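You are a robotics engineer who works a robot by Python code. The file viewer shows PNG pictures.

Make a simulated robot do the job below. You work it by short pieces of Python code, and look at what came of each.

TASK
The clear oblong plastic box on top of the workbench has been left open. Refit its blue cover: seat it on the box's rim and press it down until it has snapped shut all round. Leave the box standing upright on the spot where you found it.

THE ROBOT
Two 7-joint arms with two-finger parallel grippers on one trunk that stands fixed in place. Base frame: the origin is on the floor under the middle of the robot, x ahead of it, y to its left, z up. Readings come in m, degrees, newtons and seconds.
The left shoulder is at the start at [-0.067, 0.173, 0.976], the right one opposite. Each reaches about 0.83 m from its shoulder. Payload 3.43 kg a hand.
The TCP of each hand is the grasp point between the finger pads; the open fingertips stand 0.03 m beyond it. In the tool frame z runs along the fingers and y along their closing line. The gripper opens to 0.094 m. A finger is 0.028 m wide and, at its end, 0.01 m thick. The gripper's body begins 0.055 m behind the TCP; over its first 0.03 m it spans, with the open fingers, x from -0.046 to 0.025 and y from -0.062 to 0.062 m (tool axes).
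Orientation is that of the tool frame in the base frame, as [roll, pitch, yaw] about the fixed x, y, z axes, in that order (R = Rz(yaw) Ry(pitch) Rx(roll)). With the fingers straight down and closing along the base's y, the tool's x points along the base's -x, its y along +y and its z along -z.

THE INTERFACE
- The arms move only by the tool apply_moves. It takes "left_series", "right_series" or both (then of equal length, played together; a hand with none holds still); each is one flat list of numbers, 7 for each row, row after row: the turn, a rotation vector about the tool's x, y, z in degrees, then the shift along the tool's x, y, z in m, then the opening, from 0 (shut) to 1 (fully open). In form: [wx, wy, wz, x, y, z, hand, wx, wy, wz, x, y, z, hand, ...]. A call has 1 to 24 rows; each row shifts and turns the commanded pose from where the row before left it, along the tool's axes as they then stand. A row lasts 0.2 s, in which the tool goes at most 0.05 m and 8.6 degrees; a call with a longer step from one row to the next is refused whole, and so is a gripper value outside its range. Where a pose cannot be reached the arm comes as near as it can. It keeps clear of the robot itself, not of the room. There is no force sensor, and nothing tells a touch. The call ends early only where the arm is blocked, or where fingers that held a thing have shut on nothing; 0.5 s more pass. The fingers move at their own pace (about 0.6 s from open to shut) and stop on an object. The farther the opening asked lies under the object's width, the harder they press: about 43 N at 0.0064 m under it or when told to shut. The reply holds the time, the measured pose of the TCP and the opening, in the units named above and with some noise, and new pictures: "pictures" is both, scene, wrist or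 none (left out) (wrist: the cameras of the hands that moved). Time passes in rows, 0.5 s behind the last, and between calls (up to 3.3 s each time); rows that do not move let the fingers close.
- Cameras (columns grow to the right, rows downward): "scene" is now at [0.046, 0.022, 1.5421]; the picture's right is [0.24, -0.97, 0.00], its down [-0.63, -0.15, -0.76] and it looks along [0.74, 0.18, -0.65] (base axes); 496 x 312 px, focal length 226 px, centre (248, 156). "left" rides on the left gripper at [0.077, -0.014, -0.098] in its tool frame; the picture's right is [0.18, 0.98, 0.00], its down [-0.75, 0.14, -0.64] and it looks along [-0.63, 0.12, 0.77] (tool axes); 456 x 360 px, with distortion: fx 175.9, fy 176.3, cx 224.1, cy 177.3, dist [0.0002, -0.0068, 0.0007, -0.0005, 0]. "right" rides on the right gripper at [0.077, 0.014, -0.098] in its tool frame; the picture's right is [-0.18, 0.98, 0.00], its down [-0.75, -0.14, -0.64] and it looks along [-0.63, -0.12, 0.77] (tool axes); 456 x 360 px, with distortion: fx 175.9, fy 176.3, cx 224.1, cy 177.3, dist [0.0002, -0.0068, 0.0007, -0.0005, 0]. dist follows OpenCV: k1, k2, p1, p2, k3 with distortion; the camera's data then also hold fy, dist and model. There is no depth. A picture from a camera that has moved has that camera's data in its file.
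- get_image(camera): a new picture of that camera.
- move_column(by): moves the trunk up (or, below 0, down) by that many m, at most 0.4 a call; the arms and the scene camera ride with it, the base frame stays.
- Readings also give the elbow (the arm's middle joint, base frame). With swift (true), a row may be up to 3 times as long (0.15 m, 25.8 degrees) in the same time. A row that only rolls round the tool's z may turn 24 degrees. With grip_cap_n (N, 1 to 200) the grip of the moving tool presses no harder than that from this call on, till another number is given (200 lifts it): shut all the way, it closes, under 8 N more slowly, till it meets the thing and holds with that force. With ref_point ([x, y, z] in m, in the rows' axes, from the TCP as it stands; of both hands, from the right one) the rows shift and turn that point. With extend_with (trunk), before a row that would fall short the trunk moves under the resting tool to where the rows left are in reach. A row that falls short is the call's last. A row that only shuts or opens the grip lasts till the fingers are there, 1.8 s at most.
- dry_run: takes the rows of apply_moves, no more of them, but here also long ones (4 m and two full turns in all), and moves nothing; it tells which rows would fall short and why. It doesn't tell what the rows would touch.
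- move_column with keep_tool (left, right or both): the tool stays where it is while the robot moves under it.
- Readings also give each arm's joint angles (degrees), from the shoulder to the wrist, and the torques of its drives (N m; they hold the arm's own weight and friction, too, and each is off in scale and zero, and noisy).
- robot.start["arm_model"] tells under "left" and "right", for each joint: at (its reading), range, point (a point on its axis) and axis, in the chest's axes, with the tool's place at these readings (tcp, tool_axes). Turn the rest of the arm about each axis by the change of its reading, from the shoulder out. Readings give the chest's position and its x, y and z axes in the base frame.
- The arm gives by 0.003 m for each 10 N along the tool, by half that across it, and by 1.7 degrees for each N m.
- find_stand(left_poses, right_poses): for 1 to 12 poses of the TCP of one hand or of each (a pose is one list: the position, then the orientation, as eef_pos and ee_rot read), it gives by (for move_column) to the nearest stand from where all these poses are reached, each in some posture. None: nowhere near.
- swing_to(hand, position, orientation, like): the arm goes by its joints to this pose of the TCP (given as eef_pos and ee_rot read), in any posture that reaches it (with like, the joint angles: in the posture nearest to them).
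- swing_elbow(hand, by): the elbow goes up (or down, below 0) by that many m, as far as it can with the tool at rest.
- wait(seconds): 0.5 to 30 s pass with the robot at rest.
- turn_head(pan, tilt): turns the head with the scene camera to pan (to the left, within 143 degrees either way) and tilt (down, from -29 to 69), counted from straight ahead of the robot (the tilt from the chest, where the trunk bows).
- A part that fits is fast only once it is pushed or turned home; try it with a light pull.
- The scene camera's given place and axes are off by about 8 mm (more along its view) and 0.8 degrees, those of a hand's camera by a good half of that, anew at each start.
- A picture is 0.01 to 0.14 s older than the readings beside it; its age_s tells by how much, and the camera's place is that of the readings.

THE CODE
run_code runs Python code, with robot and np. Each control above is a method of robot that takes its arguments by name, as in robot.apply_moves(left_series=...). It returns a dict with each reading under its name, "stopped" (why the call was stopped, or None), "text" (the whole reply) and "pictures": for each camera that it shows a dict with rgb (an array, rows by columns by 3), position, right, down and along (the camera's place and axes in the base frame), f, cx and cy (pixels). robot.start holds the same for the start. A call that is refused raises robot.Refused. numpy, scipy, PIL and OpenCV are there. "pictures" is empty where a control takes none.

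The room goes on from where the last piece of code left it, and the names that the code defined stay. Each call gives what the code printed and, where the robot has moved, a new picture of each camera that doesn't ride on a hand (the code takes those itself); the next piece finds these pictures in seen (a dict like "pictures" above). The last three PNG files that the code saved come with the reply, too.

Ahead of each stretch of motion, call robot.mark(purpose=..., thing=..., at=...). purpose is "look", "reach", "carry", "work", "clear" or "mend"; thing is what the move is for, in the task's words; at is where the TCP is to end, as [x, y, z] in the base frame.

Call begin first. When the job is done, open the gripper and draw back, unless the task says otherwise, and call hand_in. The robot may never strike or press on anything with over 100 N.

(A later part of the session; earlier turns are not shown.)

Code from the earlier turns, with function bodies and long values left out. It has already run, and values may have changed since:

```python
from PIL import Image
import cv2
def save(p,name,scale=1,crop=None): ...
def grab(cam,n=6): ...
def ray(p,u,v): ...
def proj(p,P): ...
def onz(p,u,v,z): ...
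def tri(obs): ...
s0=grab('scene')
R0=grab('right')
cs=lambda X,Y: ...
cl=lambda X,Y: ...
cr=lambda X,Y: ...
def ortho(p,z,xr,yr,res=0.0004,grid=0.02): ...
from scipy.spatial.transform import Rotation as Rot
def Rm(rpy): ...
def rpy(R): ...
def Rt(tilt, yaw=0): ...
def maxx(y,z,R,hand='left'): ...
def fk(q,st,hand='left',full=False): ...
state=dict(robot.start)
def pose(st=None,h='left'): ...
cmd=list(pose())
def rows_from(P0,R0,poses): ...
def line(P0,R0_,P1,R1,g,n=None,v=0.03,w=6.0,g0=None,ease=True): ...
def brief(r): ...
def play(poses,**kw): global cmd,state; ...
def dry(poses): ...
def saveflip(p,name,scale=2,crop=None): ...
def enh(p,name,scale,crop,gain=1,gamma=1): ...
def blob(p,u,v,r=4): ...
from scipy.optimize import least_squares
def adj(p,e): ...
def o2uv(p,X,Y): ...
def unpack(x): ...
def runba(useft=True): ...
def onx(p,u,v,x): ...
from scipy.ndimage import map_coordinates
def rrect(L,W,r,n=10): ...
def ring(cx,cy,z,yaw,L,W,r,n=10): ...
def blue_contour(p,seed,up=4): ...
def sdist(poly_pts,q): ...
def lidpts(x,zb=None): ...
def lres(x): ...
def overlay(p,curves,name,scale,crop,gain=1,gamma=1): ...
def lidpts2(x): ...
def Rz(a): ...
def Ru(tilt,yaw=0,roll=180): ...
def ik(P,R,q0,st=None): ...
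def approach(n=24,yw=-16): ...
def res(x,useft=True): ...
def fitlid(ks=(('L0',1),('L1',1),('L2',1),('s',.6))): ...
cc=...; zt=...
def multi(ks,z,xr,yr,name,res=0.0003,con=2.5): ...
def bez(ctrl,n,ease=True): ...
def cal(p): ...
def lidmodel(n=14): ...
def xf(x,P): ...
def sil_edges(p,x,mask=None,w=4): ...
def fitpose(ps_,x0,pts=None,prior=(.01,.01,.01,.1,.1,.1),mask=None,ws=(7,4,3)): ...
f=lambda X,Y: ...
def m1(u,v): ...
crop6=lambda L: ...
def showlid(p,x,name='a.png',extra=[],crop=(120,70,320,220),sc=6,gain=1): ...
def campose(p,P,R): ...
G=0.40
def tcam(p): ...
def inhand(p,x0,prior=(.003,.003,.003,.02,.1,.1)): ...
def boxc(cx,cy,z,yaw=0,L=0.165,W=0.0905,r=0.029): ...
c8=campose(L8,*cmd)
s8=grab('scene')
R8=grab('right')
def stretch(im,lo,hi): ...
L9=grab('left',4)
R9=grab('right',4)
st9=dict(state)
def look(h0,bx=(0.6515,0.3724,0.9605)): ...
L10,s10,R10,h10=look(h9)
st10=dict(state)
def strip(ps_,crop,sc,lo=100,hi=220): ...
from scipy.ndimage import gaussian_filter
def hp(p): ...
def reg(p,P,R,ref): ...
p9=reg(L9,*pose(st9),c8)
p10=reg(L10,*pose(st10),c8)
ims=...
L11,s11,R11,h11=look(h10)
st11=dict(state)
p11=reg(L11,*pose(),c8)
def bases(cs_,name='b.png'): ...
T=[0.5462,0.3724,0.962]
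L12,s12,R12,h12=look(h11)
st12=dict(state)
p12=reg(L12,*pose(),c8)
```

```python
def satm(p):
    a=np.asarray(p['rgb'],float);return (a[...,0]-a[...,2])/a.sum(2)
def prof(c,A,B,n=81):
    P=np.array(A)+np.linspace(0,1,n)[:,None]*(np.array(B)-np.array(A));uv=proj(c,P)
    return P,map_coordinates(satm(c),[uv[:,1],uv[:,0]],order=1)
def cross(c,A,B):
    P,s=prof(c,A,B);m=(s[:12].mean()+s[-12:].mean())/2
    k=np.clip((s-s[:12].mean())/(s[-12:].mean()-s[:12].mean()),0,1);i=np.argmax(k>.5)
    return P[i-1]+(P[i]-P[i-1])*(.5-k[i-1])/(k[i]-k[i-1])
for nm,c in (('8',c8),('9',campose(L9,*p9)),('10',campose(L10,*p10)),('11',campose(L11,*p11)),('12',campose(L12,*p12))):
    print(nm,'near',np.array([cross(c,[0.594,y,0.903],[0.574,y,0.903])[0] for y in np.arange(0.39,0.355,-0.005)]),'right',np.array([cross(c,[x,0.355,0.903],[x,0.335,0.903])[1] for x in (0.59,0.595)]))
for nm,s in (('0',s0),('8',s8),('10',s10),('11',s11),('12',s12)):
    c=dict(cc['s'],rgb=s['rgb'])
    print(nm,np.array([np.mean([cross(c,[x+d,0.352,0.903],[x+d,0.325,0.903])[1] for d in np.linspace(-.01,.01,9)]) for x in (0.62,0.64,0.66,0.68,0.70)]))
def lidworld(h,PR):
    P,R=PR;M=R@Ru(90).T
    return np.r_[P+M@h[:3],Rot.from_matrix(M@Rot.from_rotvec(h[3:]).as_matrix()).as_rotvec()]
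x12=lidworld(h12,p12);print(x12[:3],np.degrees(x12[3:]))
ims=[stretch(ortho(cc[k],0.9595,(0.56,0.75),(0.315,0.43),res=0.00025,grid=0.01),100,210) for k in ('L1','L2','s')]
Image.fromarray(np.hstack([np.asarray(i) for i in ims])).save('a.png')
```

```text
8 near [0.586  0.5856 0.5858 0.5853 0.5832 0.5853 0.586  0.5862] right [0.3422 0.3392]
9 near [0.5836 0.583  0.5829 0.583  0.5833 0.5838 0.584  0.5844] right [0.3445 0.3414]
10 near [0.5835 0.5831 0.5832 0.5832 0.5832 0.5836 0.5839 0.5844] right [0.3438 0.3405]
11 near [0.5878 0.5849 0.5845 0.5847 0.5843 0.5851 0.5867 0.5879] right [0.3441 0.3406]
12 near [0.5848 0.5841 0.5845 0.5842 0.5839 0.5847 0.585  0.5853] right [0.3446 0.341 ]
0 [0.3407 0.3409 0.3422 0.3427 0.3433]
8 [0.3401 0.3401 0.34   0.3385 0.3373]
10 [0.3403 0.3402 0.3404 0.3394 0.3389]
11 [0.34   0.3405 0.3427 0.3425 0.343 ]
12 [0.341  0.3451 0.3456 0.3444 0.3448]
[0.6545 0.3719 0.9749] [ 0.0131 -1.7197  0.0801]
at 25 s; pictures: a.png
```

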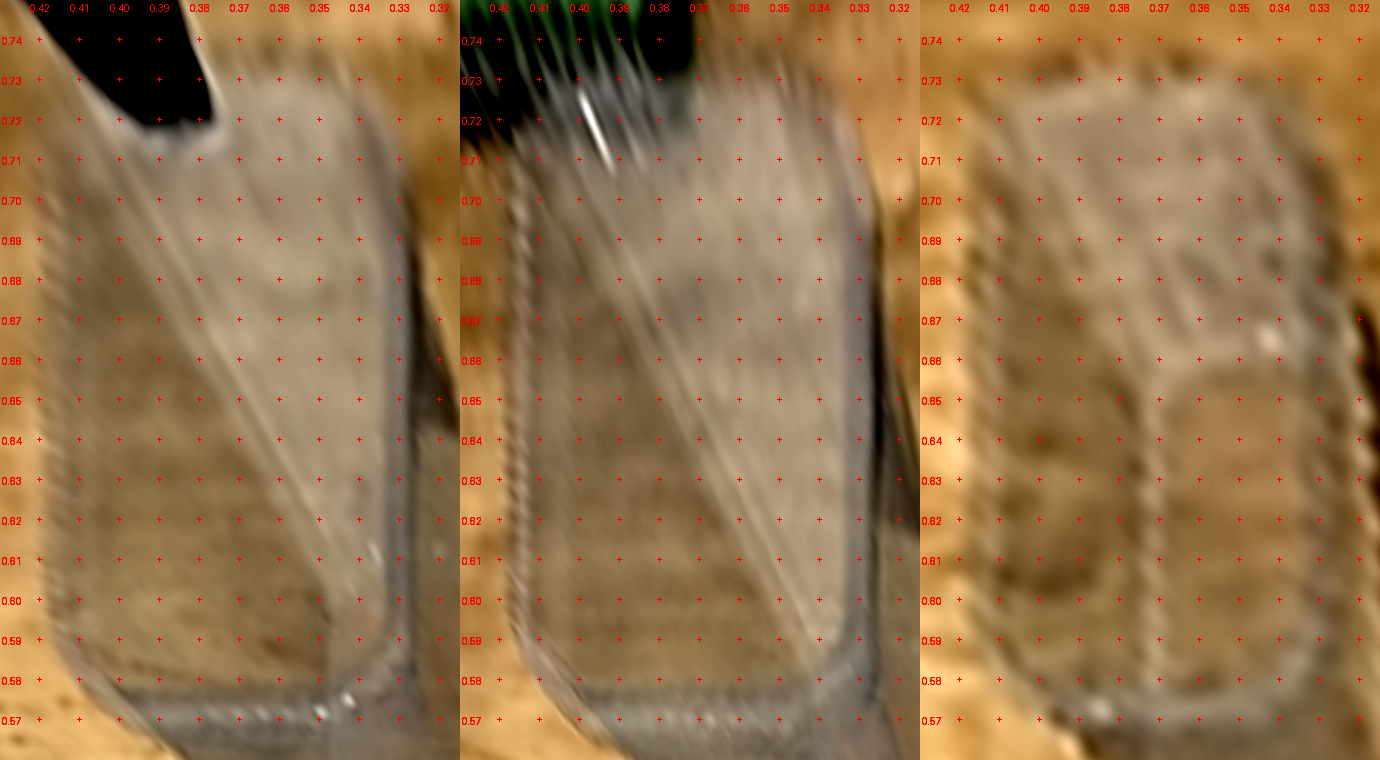

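```python
T=[0.5468,0.3728,0.962]
r=play(line(*cmd,T,Ru(88.3,0.9),G,n=4))
L13,s13,R13,h13=look(h12);st13=dict(state)
p13=reg(L13,*pose(),c8)
bases([c8,campose(L12,*p12),campose(L13,*p13)],'a.png')
x13=lidworld(h13,p13);print(x13[:3],np.degrees(x13[3:]))
```

```text
stopped None t 25.6 pos [0.5454, 0.3722, 0.9623] rot [177.0, -88.6, 3.5] open 0.049
  q [72.4, 64.1, 87.9, 100.1, -4.5, -27.4, 99.4] tau [-3.46, -13.55, 9.26, -1.06, -0.09, -0.26, 0.06] elbow [0.0578, 0.4706, 0.9957] chest [-0.0964, -0.0001, 0.9797]
  err [-0.0014 -0.0006  0.0003] [-0.0696 -0.3028 -0.3989]
inhand [0.1088 0.0001 0.0148] [-0.1054 -3.5415  0.0239] flap [ 0.0249  0.     -0.0164] n 80 16 rms 0.216
fk [0.5457 0.3732 0.9618]
reg [0.5456 0.3727 0.9625] [0.0737 1.6034 0.4616] 11231 2.1766658631815865 1.862465956636699 3.435636759457811
[0.6548 0.3737 0.9743] [-0.017  -1.9384  0.4844]
at 26 s; pictures: scene, b.png, c.png, a.png
```

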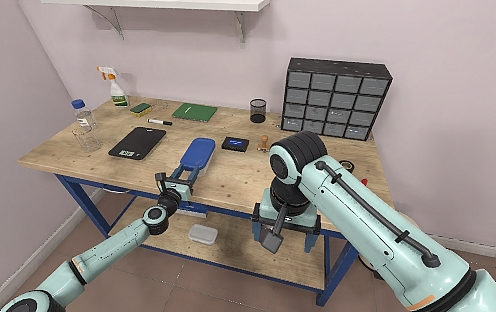

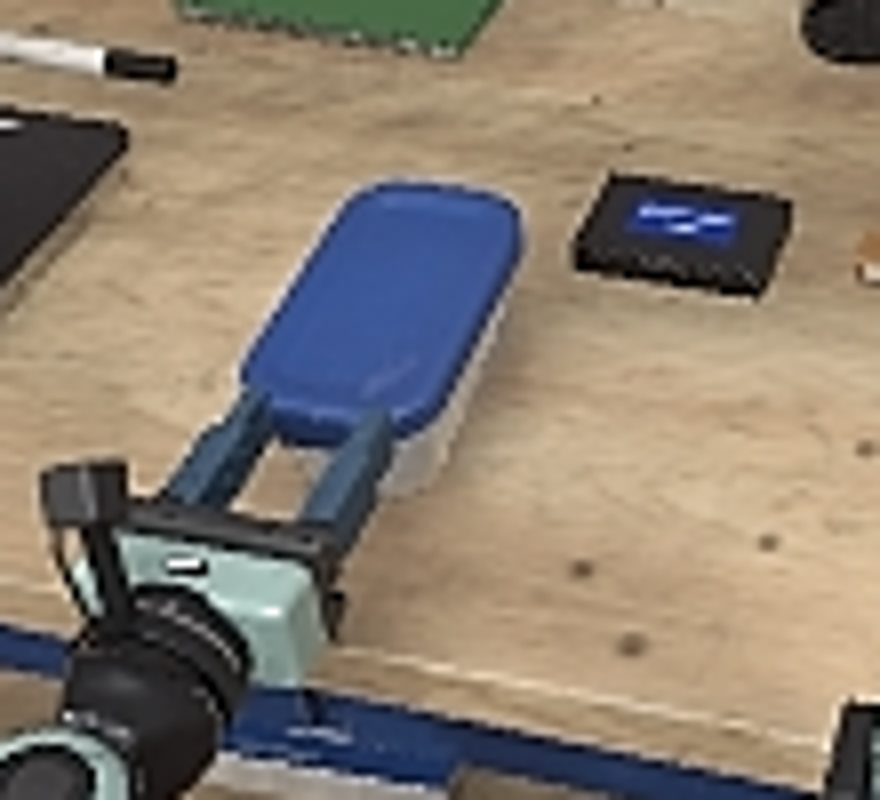

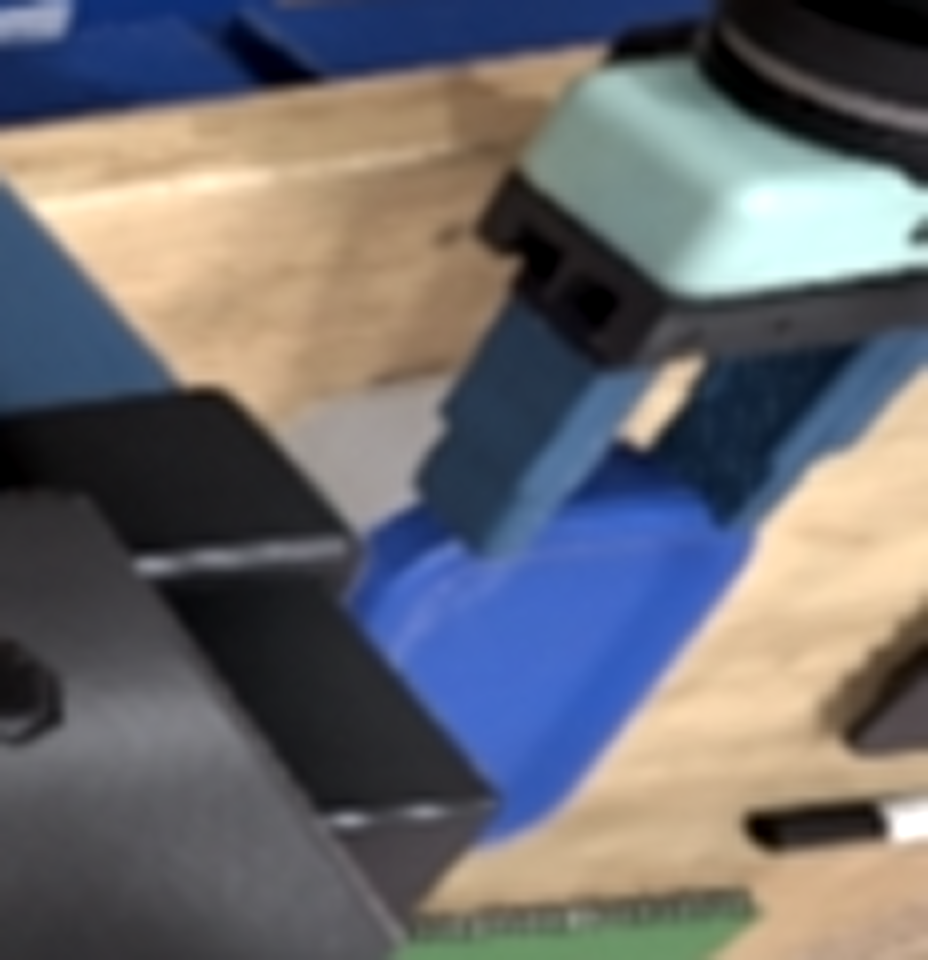

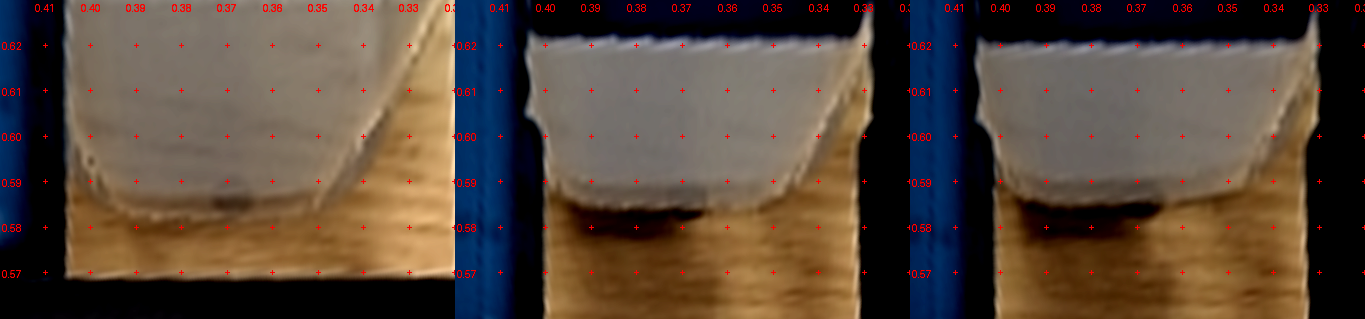

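```python
s13=grab('scene',10);R13=grab('right',10);L13=grab('left',10)
ims=strip([s0,s10,s11,s12,s13],(196,136,220,182),12,80,220)
Image.fromarray(np.hstack(ims).astype(np.uint8)).save('a.png')
ims=strip([R10,R11,R12,R13],(368,176,412,206),16)
Image.fromarray(np.vstack([np.hstack(ims[:2]),np.hstack(ims[2:])]).astype(np.uint8)).save('b.png')
ims=[np.asarray(stretch(ortho(c,0.903,(0.57,0.63),(0.325,0.41),res=0.00013,grid=0.01),70,190)) for c in (campose(L10,*p10),campose(L11,*p11),campose(L12,*p12),campose(L13,*p13))]
Image.fromarray(np.vstack([np.hstack(ims[:2]),np.hstack(ims[2:])]).astype(np.uint8)).save('c.png')
```

```text
at 26 s; pictures: a.png, b.png, c.png
```

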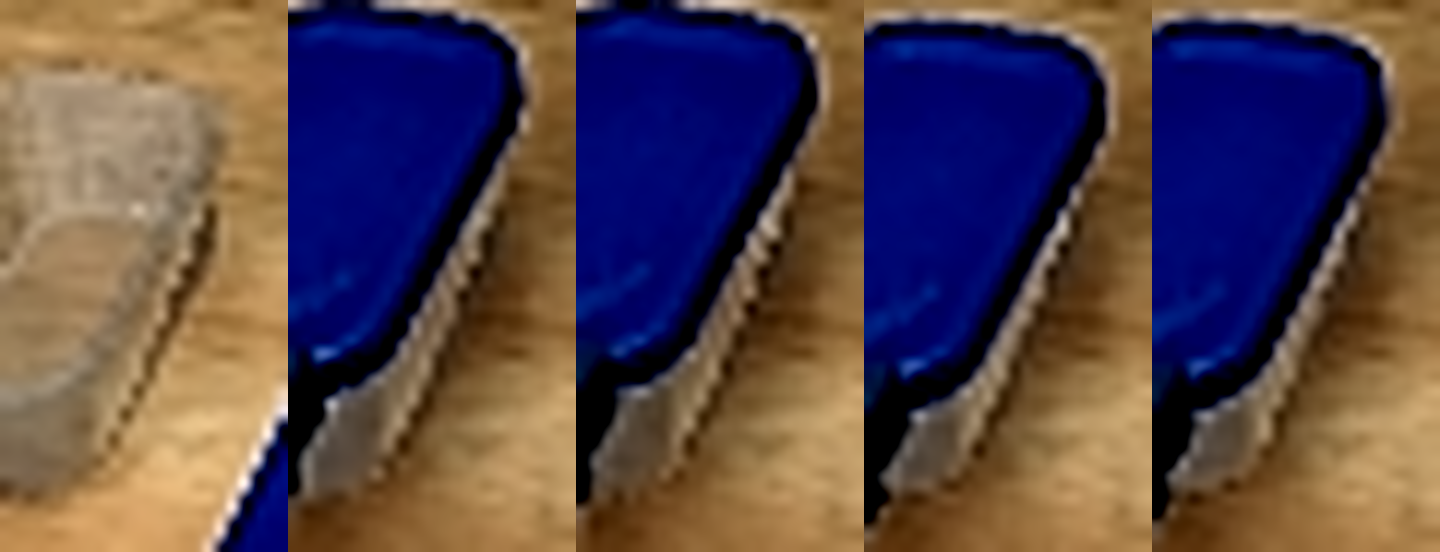

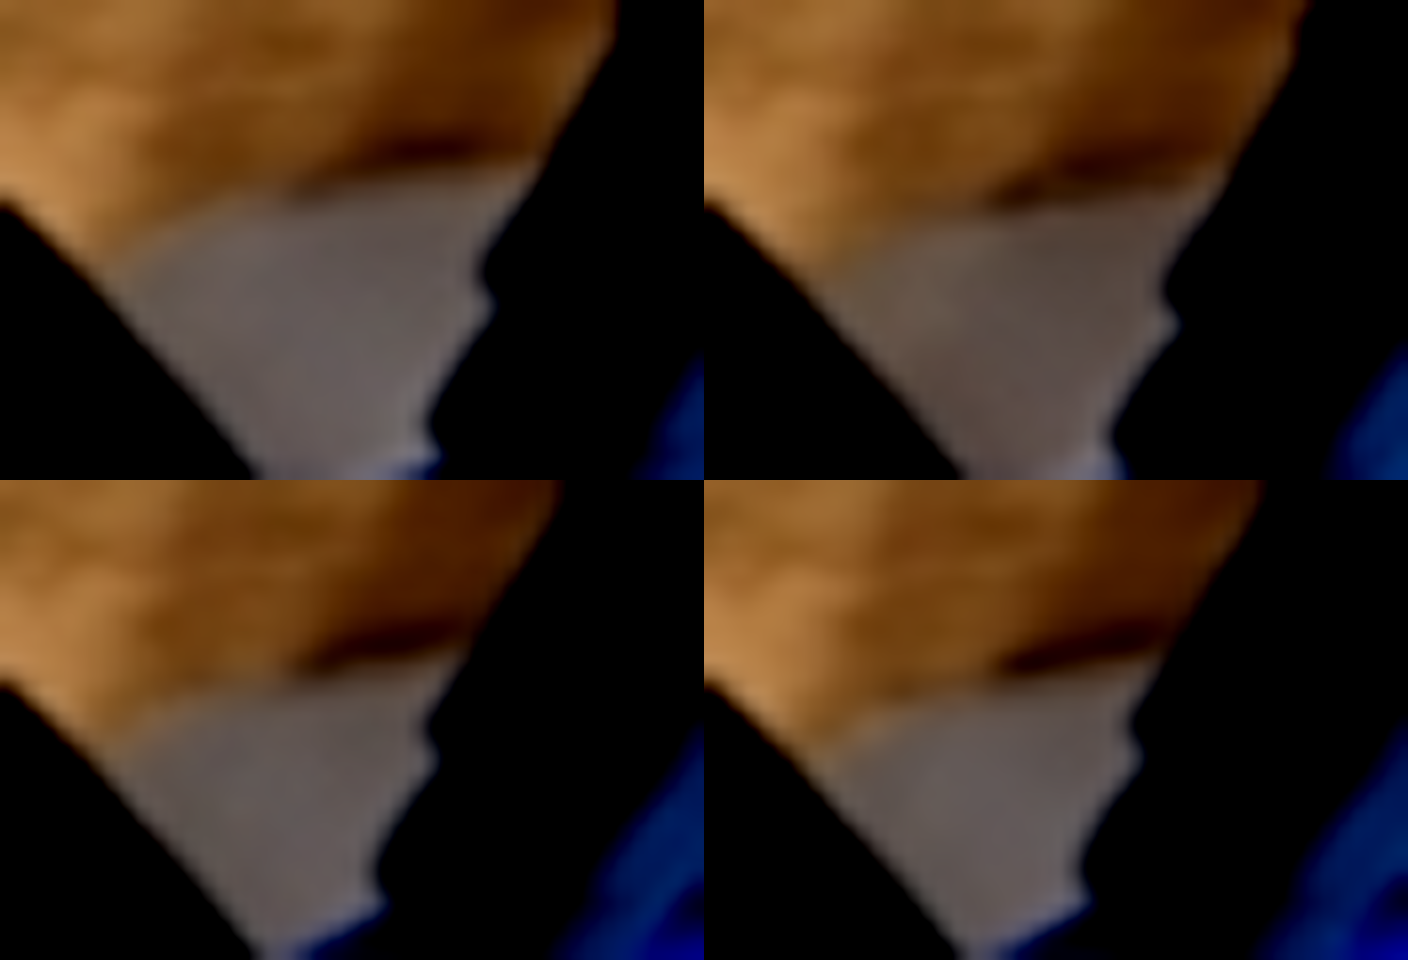

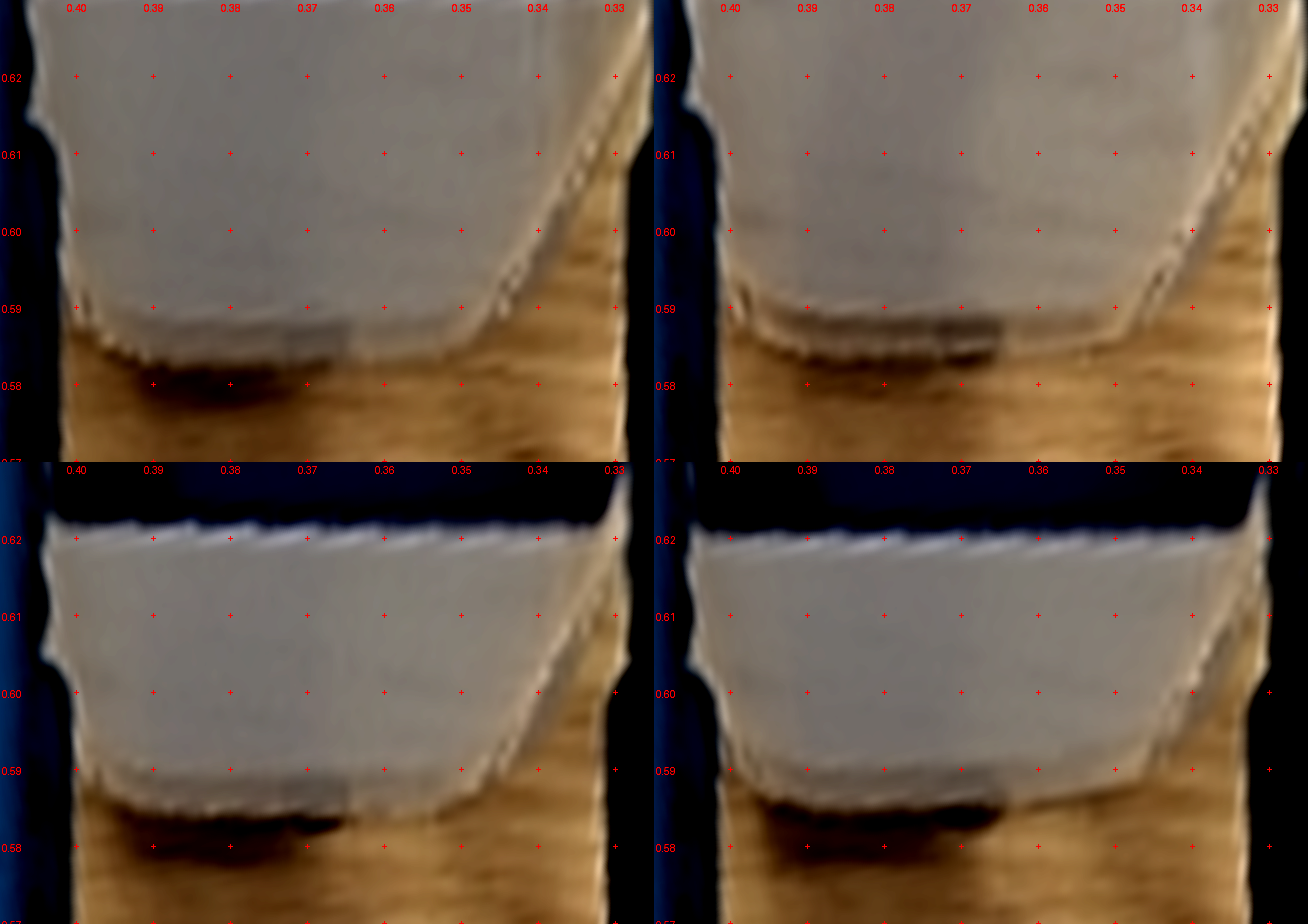

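```python
T=[0.5478,0.3731,0.962]
robot.mark(purpose='mend',thing='blue cover',at=T)
r=play(line(*cmd,T,Ru(89.6,0.4),G,n=4))
L14,s14,R14,h14=look(h13);st14=dict(state)
p14=reg(L14,*pose(),c8)
def bases2(cs_,name='a.png'):
    ims=[np.asarray(stretch(ortho(c,0.903,(0.57,0.63),(0.325,0.41),res=0.00013,grid=0.01),70,190)) for c in cs_]
    Image.fromarray(np.hstack(ims)).save(name)
bases2([campose(L11,*p11),campose(L14,*p14)])
x14=lidworld(h14,p14);print(x14[:3],np.degrees(x14[3:]))
```

```text
stopped None t 26.6 pos [0.5478, 0.3726, 0.962] rot [151.6, -89.3, 29.1] open 0.049
  q [72.0, 65.6, 88.4, 99.6, -6.0, -27.5, 99.4] tau [-4.0, -13.53, 11.12, -0.91, -0.5, -0.3, 0.03] elbow [0.0623, 0.4731, 0.9852] chest [-0.0963, 0.0001, 0.9797]
  err [ 0.     -0.0005  0.    ] [-0.335   0.2125  0.3012]
inhand [0.1088 0.0002 0.0149] [-0.1972 -3.611   0.0744] flap [ 0.025  -0.     -0.0165] n 74 16 rms 0.174
fk [0.5478 0.3737 0.9606]
reg [0.5478 0.3726 0.9612] [-0.1788  0.7531  0.482 ] 11067 2.5774450174596923 1.9124079471769393 3.448827439065224
[0.6568 0.3738 0.9747] [-0.3603 -2.8587  0.5632]
at 27 s; pictures: scene, b.png, c.png, a.png
```

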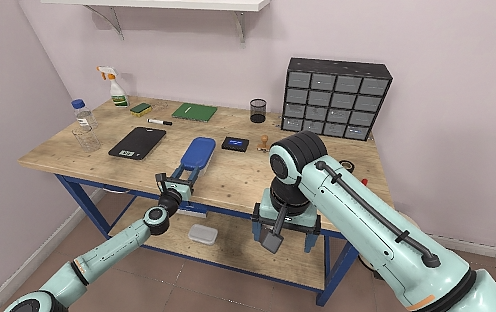

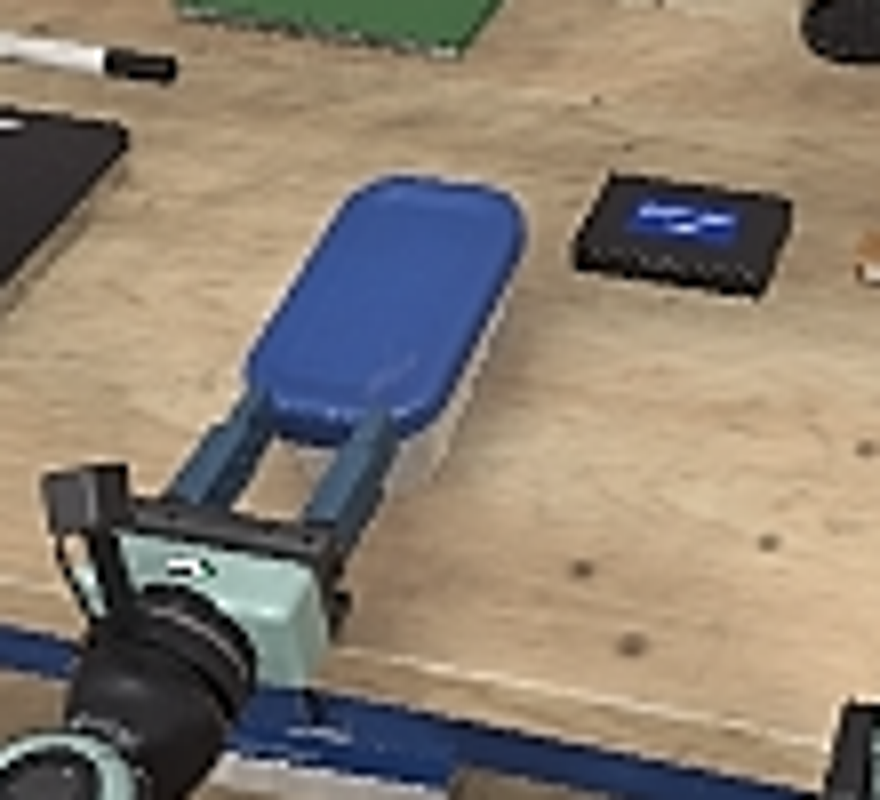

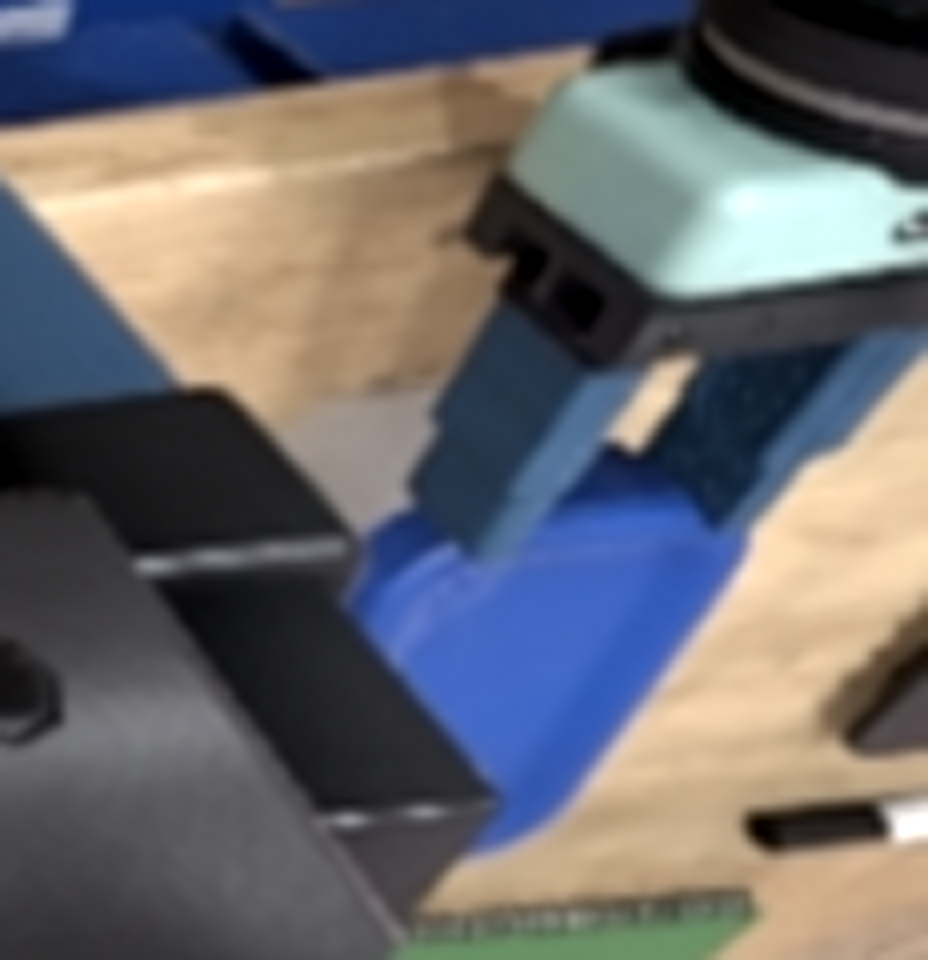

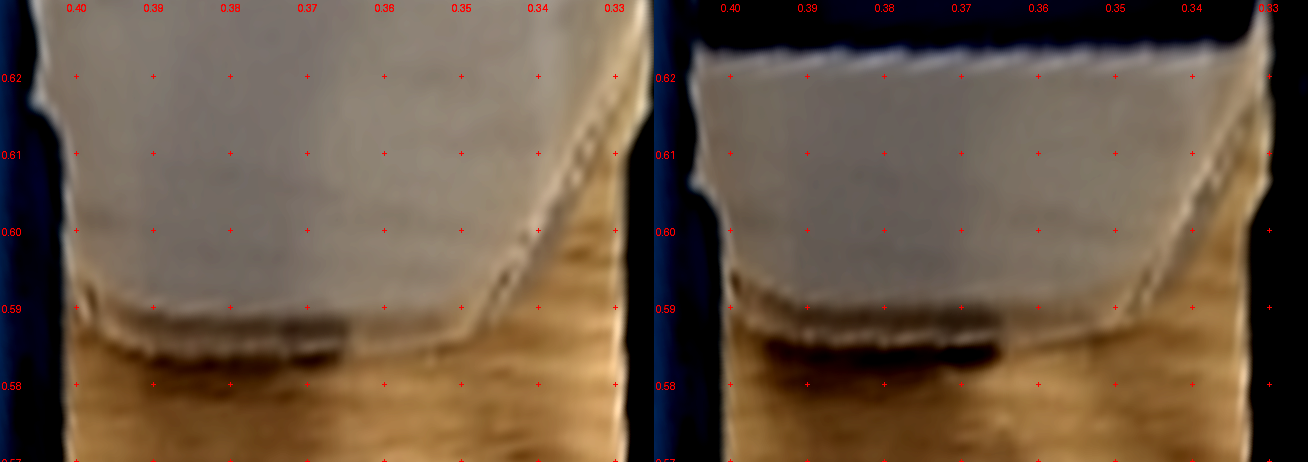

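```python
T=[0.5480,0.3731,0.962]
robot.mark(purpose='carry',thing='blue cover',at=T)
r=play(line(*cmd,T,Ru(86.2,0.4),G,n=6))
L15,s15,R15,h15=look(h14);st15=dict(state)
p15=reg(L15,*pose(),c8)
bases2([campose(L14,*p14),campose(L15,*p15)])
x15=lidworld(h15,p15);print(x15[:3],np.degrees(x15[3:]))
```

```text
stopped None t 28.1 pos [0.5474, 0.3723, 0.9628] rot [179.4, -86.3, 0.9] open 0.049
  q [72.1, 61.2, 86.4, 99.6, -1.0, -26.5, 99.4] tau [-3.49, -13.98, 10.21, -1.52, -0.32, -0.16, 0.03] elbow [0.0609, 0.4695, 1.0128] chest [-0.0963, -0.0, 0.9798]
  err [-0.0006 -0.0008  0.0008] [-0.0381 -0.1004 -0.0987]
inhand [0.1089 0.0002 0.0149] [-0.1576 -3.5893  0.078 ] flap [ 0.0249 -0.     -0.0165] n 82 16 rms 0.169
fk [0.5473 0.373  0.9618]
reg [0.547  0.3725 0.9619] [0.1269 3.7807 0.1923] 11841 2.431042721353235 1.6852630012484469 3.3852920078157362
[0.6565 0.373  0.9695] [-0.0221  0.1911  0.2713]
at 28 s; pictures: scene, b.png, c.png, a.png
```

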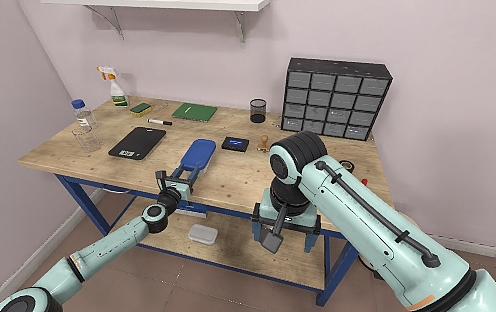

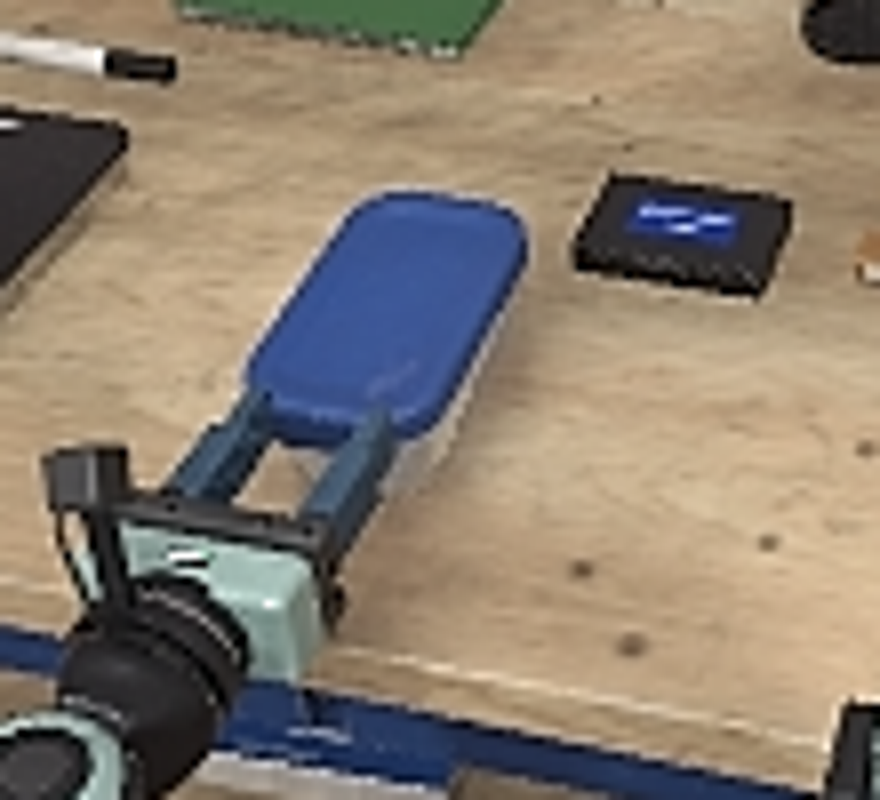

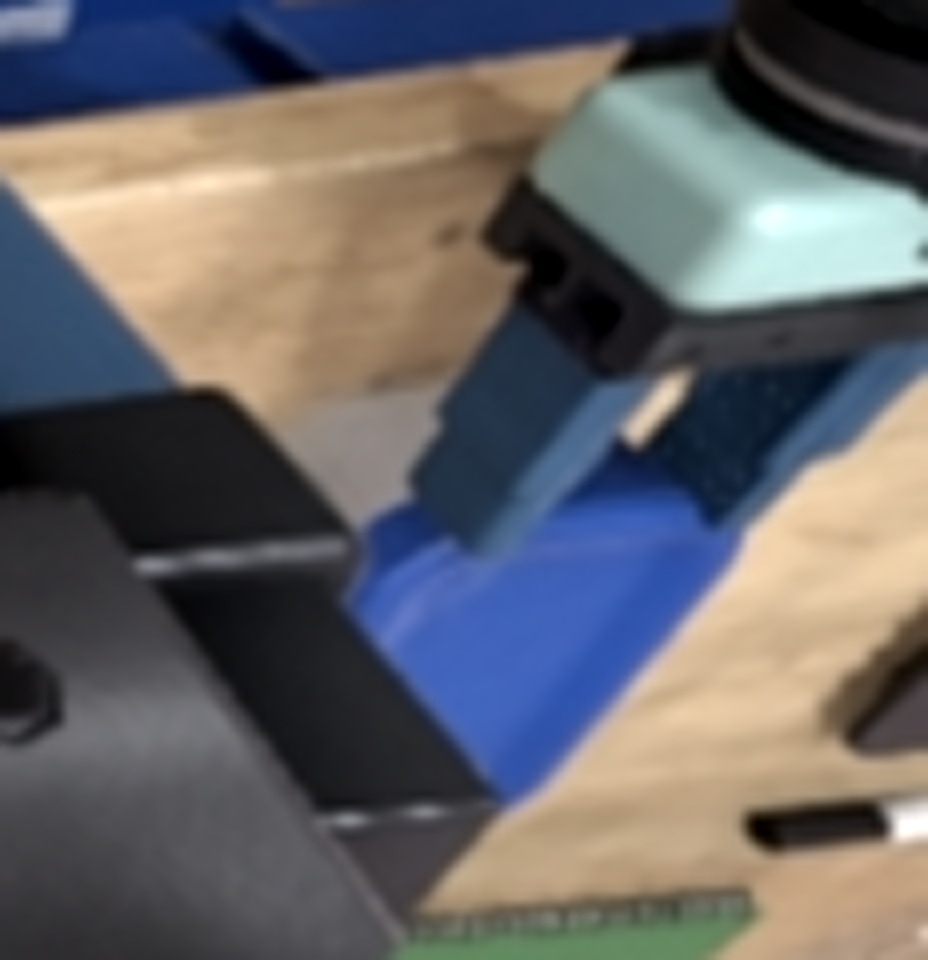

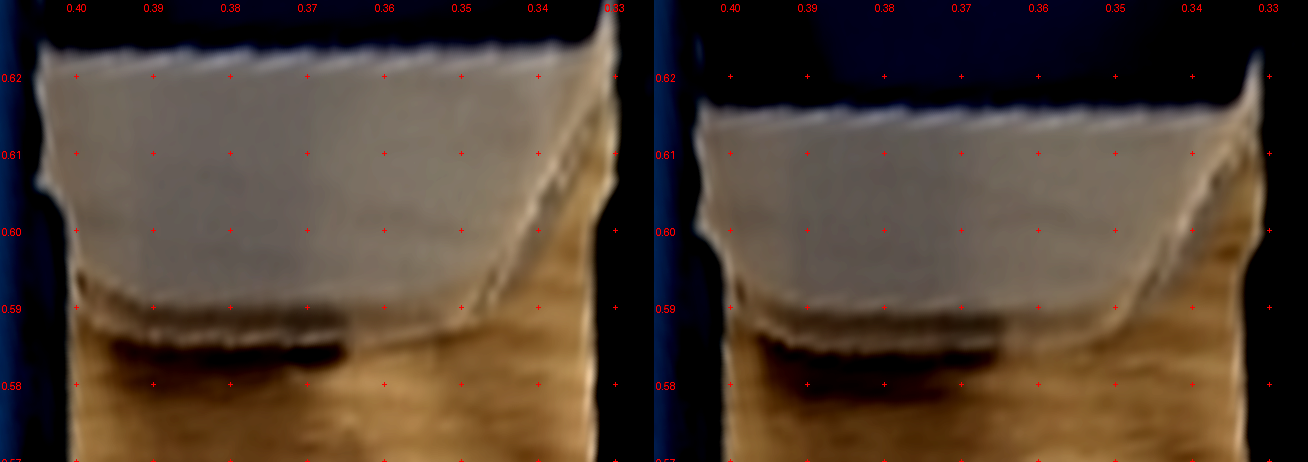

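```python
T=[0.5472,0.3730,0.9575]
robot.mark(purpose='carry',thing='blue cover',at=T)
r=play(line(*cmd,T,Ru(86.2,0.3),G,n=4))
L16,s16,R16,h16=look(h15);st16=dict(state)
p16=reg(L16,*pose(),c8)
bases2([campose(L15,*p15),campose(L16,*p16)])
x16=lidworld(h16,p16);print(x16[:3],np.degrees(x16[3:]))
```

```text
stopped None t 29.2 pos [0.5468, 0.3733, 0.9609] rot [178.5, -86.9, 1.9] open 0.049
  q [72.1, 62.3, 86.7, 99.7, -2.1, -26.7, 99.3] tau [-2.91, -11.55, 8.15, -0.66, -0.15, -0.07, -0.07] elbow [0.0609, 0.4707, 1.0042] chest [-0.0965, -0.0001, 0.9797]
  err [-0.0004  0.0003  0.0034] [-0.0768 -0.7015  0.1027]
inhand [0.1088 0.0001 0.0149] [-0.1057 -3.6018  0.0584] flap [ 0.0249  0.     -0.0164] n 83 16 rms 0.217
fk [0.5469 0.3724 0.9593]
reg [0.5469 0.3725 0.9602] [0.0819 3.2463 0.2625] 11656 2.3153426725030197 1.736569018738733 3.365908113968144
[0.6564 0.3731 0.9689] [-0.0139 -0.3558  0.3211]
at 29 s; pictures: scene, b.png, c.png, a.png
```

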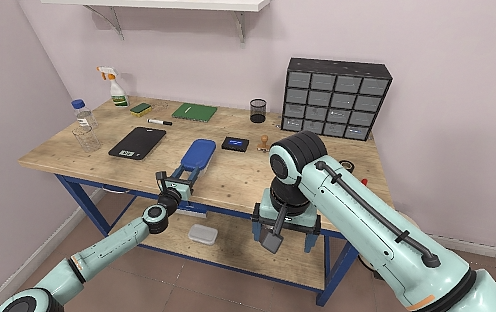

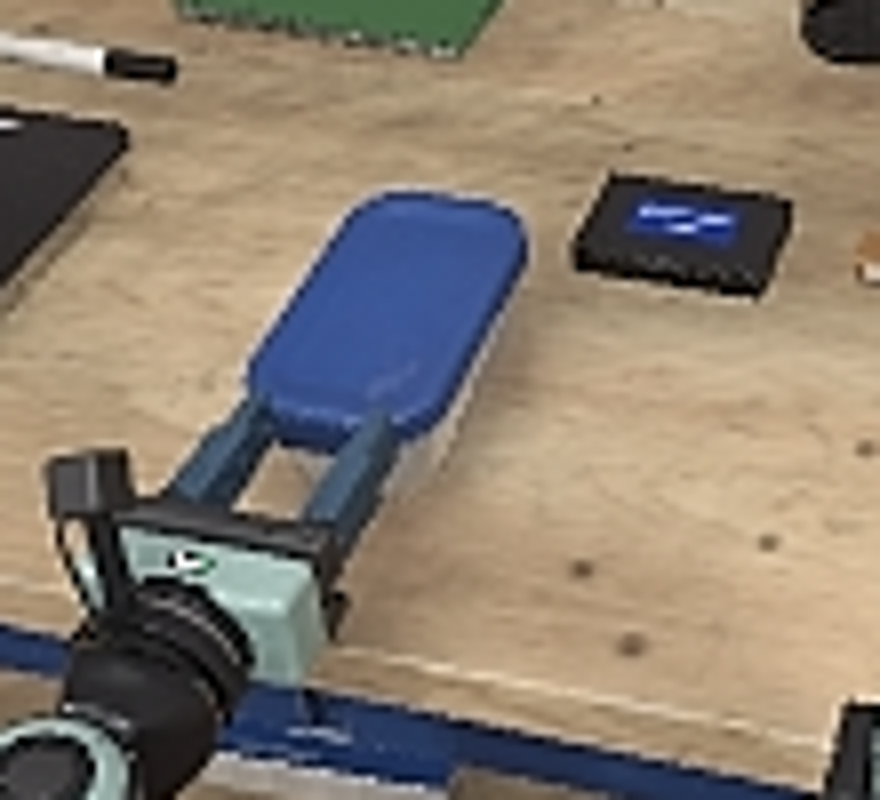

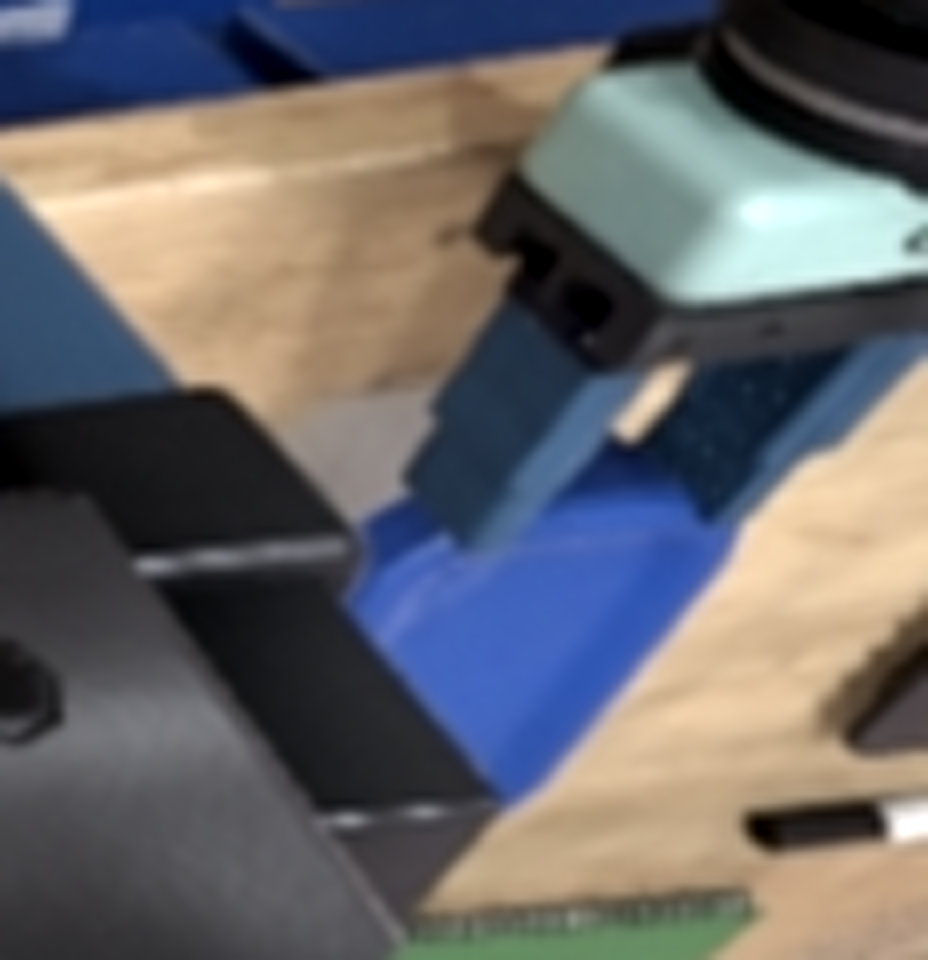

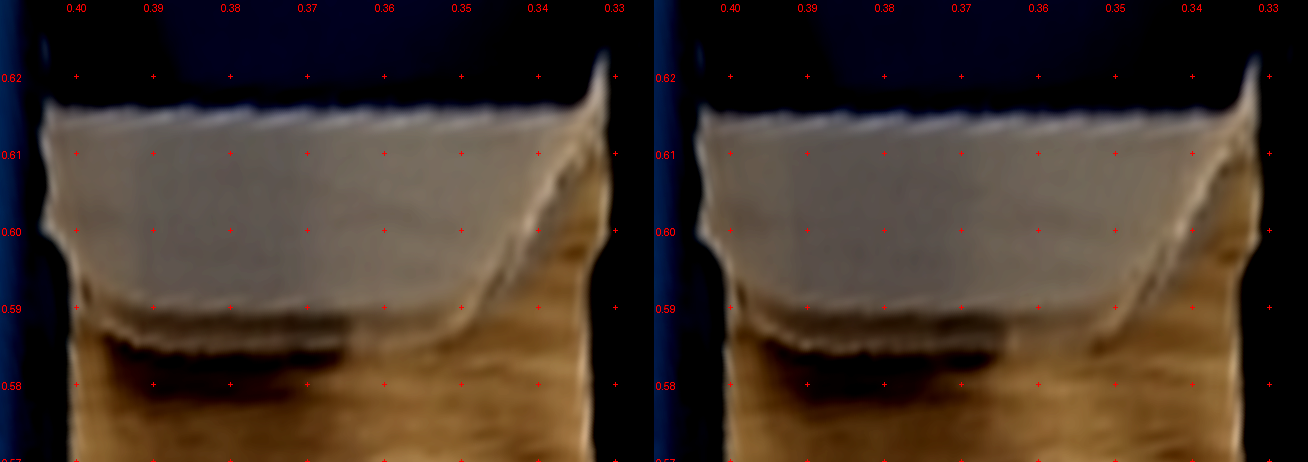

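```python
GP=0.42
T=[0.637,0.373,1.001]
n=12
pts=bez([cmd[0],[0.525,0.373,0.975],[0.545,0.373,1.035],[0.637,0.373,1.03],T],n)
ps=[]
for i,P in enumerate(pts):
    s=np.clip((i+1-2)/(n-3),0,1);e=3*s*s-2*s**3
    ps.append((P,Ru(86.2+(60-86.2)*e,0.3*(1-e)),0.64+(GP-0.64)*e))
low=np.array([[-0.014,0,0.03],[-0.046,0,-0.055]])
for P,R,g in ps: print((low@R.T+P)[:,[0,2]].ravel(),round(g,2))
dry(ps+[([0.637,0.373,0.97],Ru(60),GP),([0.66,0.373,0.985],Ru(60),GP),([0.675,0.373,0.985],Ru(62),GP),([0.685,0.373,0.985],Ru(62,10),GP)])
def wrenchF(st,st_free,pt=(-0.014,0,0.03)):
    q=np.array(st['left_joint angles']);pt=np.array(pt);J=[]
    f=lambda q:(lambda PR:PR[0]+PR[1]@pt)(fk(q,st))
    for i in range(7):
        d=np.zeros(7);d[i]=.01;J.append((f(q+d)-f(q-d))/np.radians(.02))
    J=np.array(J);dt=np.array(st['left_joint torques'])-np.array(st_free['left_joint torques'])
    w=1/np.array([.5,.5,.5,.4,.1,.1,.05])
    return np.linalg.lstsq(J*w[:,None],-dt*w,rcond=None)[0]
print(wrenchF(st16,st14,(0,0,0.11)),wrenchF(st12,st11,(0,0,0.18)))
```

```text
[0.5727 0.9452 0.4858 0.9189] 0.64
[0.5696 0.9519 0.4827 0.9256] 0.64
[0.5688 0.9613 0.4815 0.9364] 0.63
[0.5722 0.9721 0.4839 0.9508] 0.61
[0.5809 0.9825 0.4914 0.9667] 0.58
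[0.5943 0.9906 0.504  0.9813] 0.55
[0.6108 0.9949 0.52   0.9925] 0.51
[0.6275 0.9949 0.5367 0.999 ] 0.48
[0.6413 0.9911 0.551  1.0007] 0.45
[0.6505 0.9851 0.5606 0.9985] 0.43
[0.6549 0.9788 0.5653 0.9936] 0.42
[0.656  0.9739 0.5664 0.9887] 0.42
every row is in reach
[0.9923 0.058  3.7147] [ 1.3706 -0.1025  2.2621]
at 29 s; pictures: scene
```

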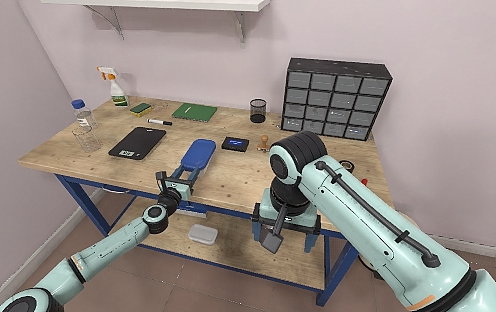

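```python
pts=bez([cmd[0],[0.518,0.373,0.975],[0.542,0.373,1.035],[0.637,0.373,1.03],T],n)
ps=[(P,R,g) for P,(_,R,g) in zip(pts,ps)]
robot.mark(purpose='clear',thing='blue cover',at=[float(v) for v in cmd[0]])
r=play([(cmd[0]+[0,0,0.0015],cmd[1],0.64)])
assert state['left_opening']>0.056
robot.mark(purpose='reach',thing='blue cover',at=T)
r=play(ps)
st17=dict(state);L17=grab('left',5);s17=grab('scene',8);R17=grab('right',8)
p17=reg(L17,*pose(),c8);c17=campose(L17,*p17)
showlid(c17,x16,'a.png',crop=(60,40,400,260),sc=4)
save(s17,'b.png',8,(150,105,260,205));enh(R17,'c.png',8,(340,140,456,260),1.3)
```

```text
stopped None t 30.0 pos [0.5465, 0.3735, 0.9589] rot [176.9, -86.5, 3.7] open 0.06
  q [72.2, 62.1, 86.5, 99.7, -1.7, -26.6, 99.4] tau [-3.3, -14.18, 10.31, -1.32, -0.34, -0.18, 0.03] elbow [0.0646, 0.4732, 1.0046] chest [-0.0963, -0.0, 0.9797]
  err [-0.0007  0.0005 -0.0001] [-0.1867 -0.3066  0.3063]
stopped None t 33.4 pos [0.6371, 0.3721, 1.0031] rot [179.7, -59.8, 0.1] open 0.0382
  q [5.0, 35.3, -15.3, 57.6, 38.3, 20.5, 127.3] tau [-5.4, -16.95, 2.04, -5.56, 0.33, -0.78, 0.0] elbow [0.1811, 0.2836, 1.156] chest [-0.0963, 0.0001, 0.9796]
  err [ 0.0001 -0.0009  0.0021] [-0.1506  0.1999 -0.1595]
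reg [0.6368 0.3728 1.0005] [-0.112  30.3693 -0.3707] 16376 3.337802594004246 3.0579215558690125 3.4542473599260792
at 33 s; pictures: scene, a.png, b.png, c.png
```

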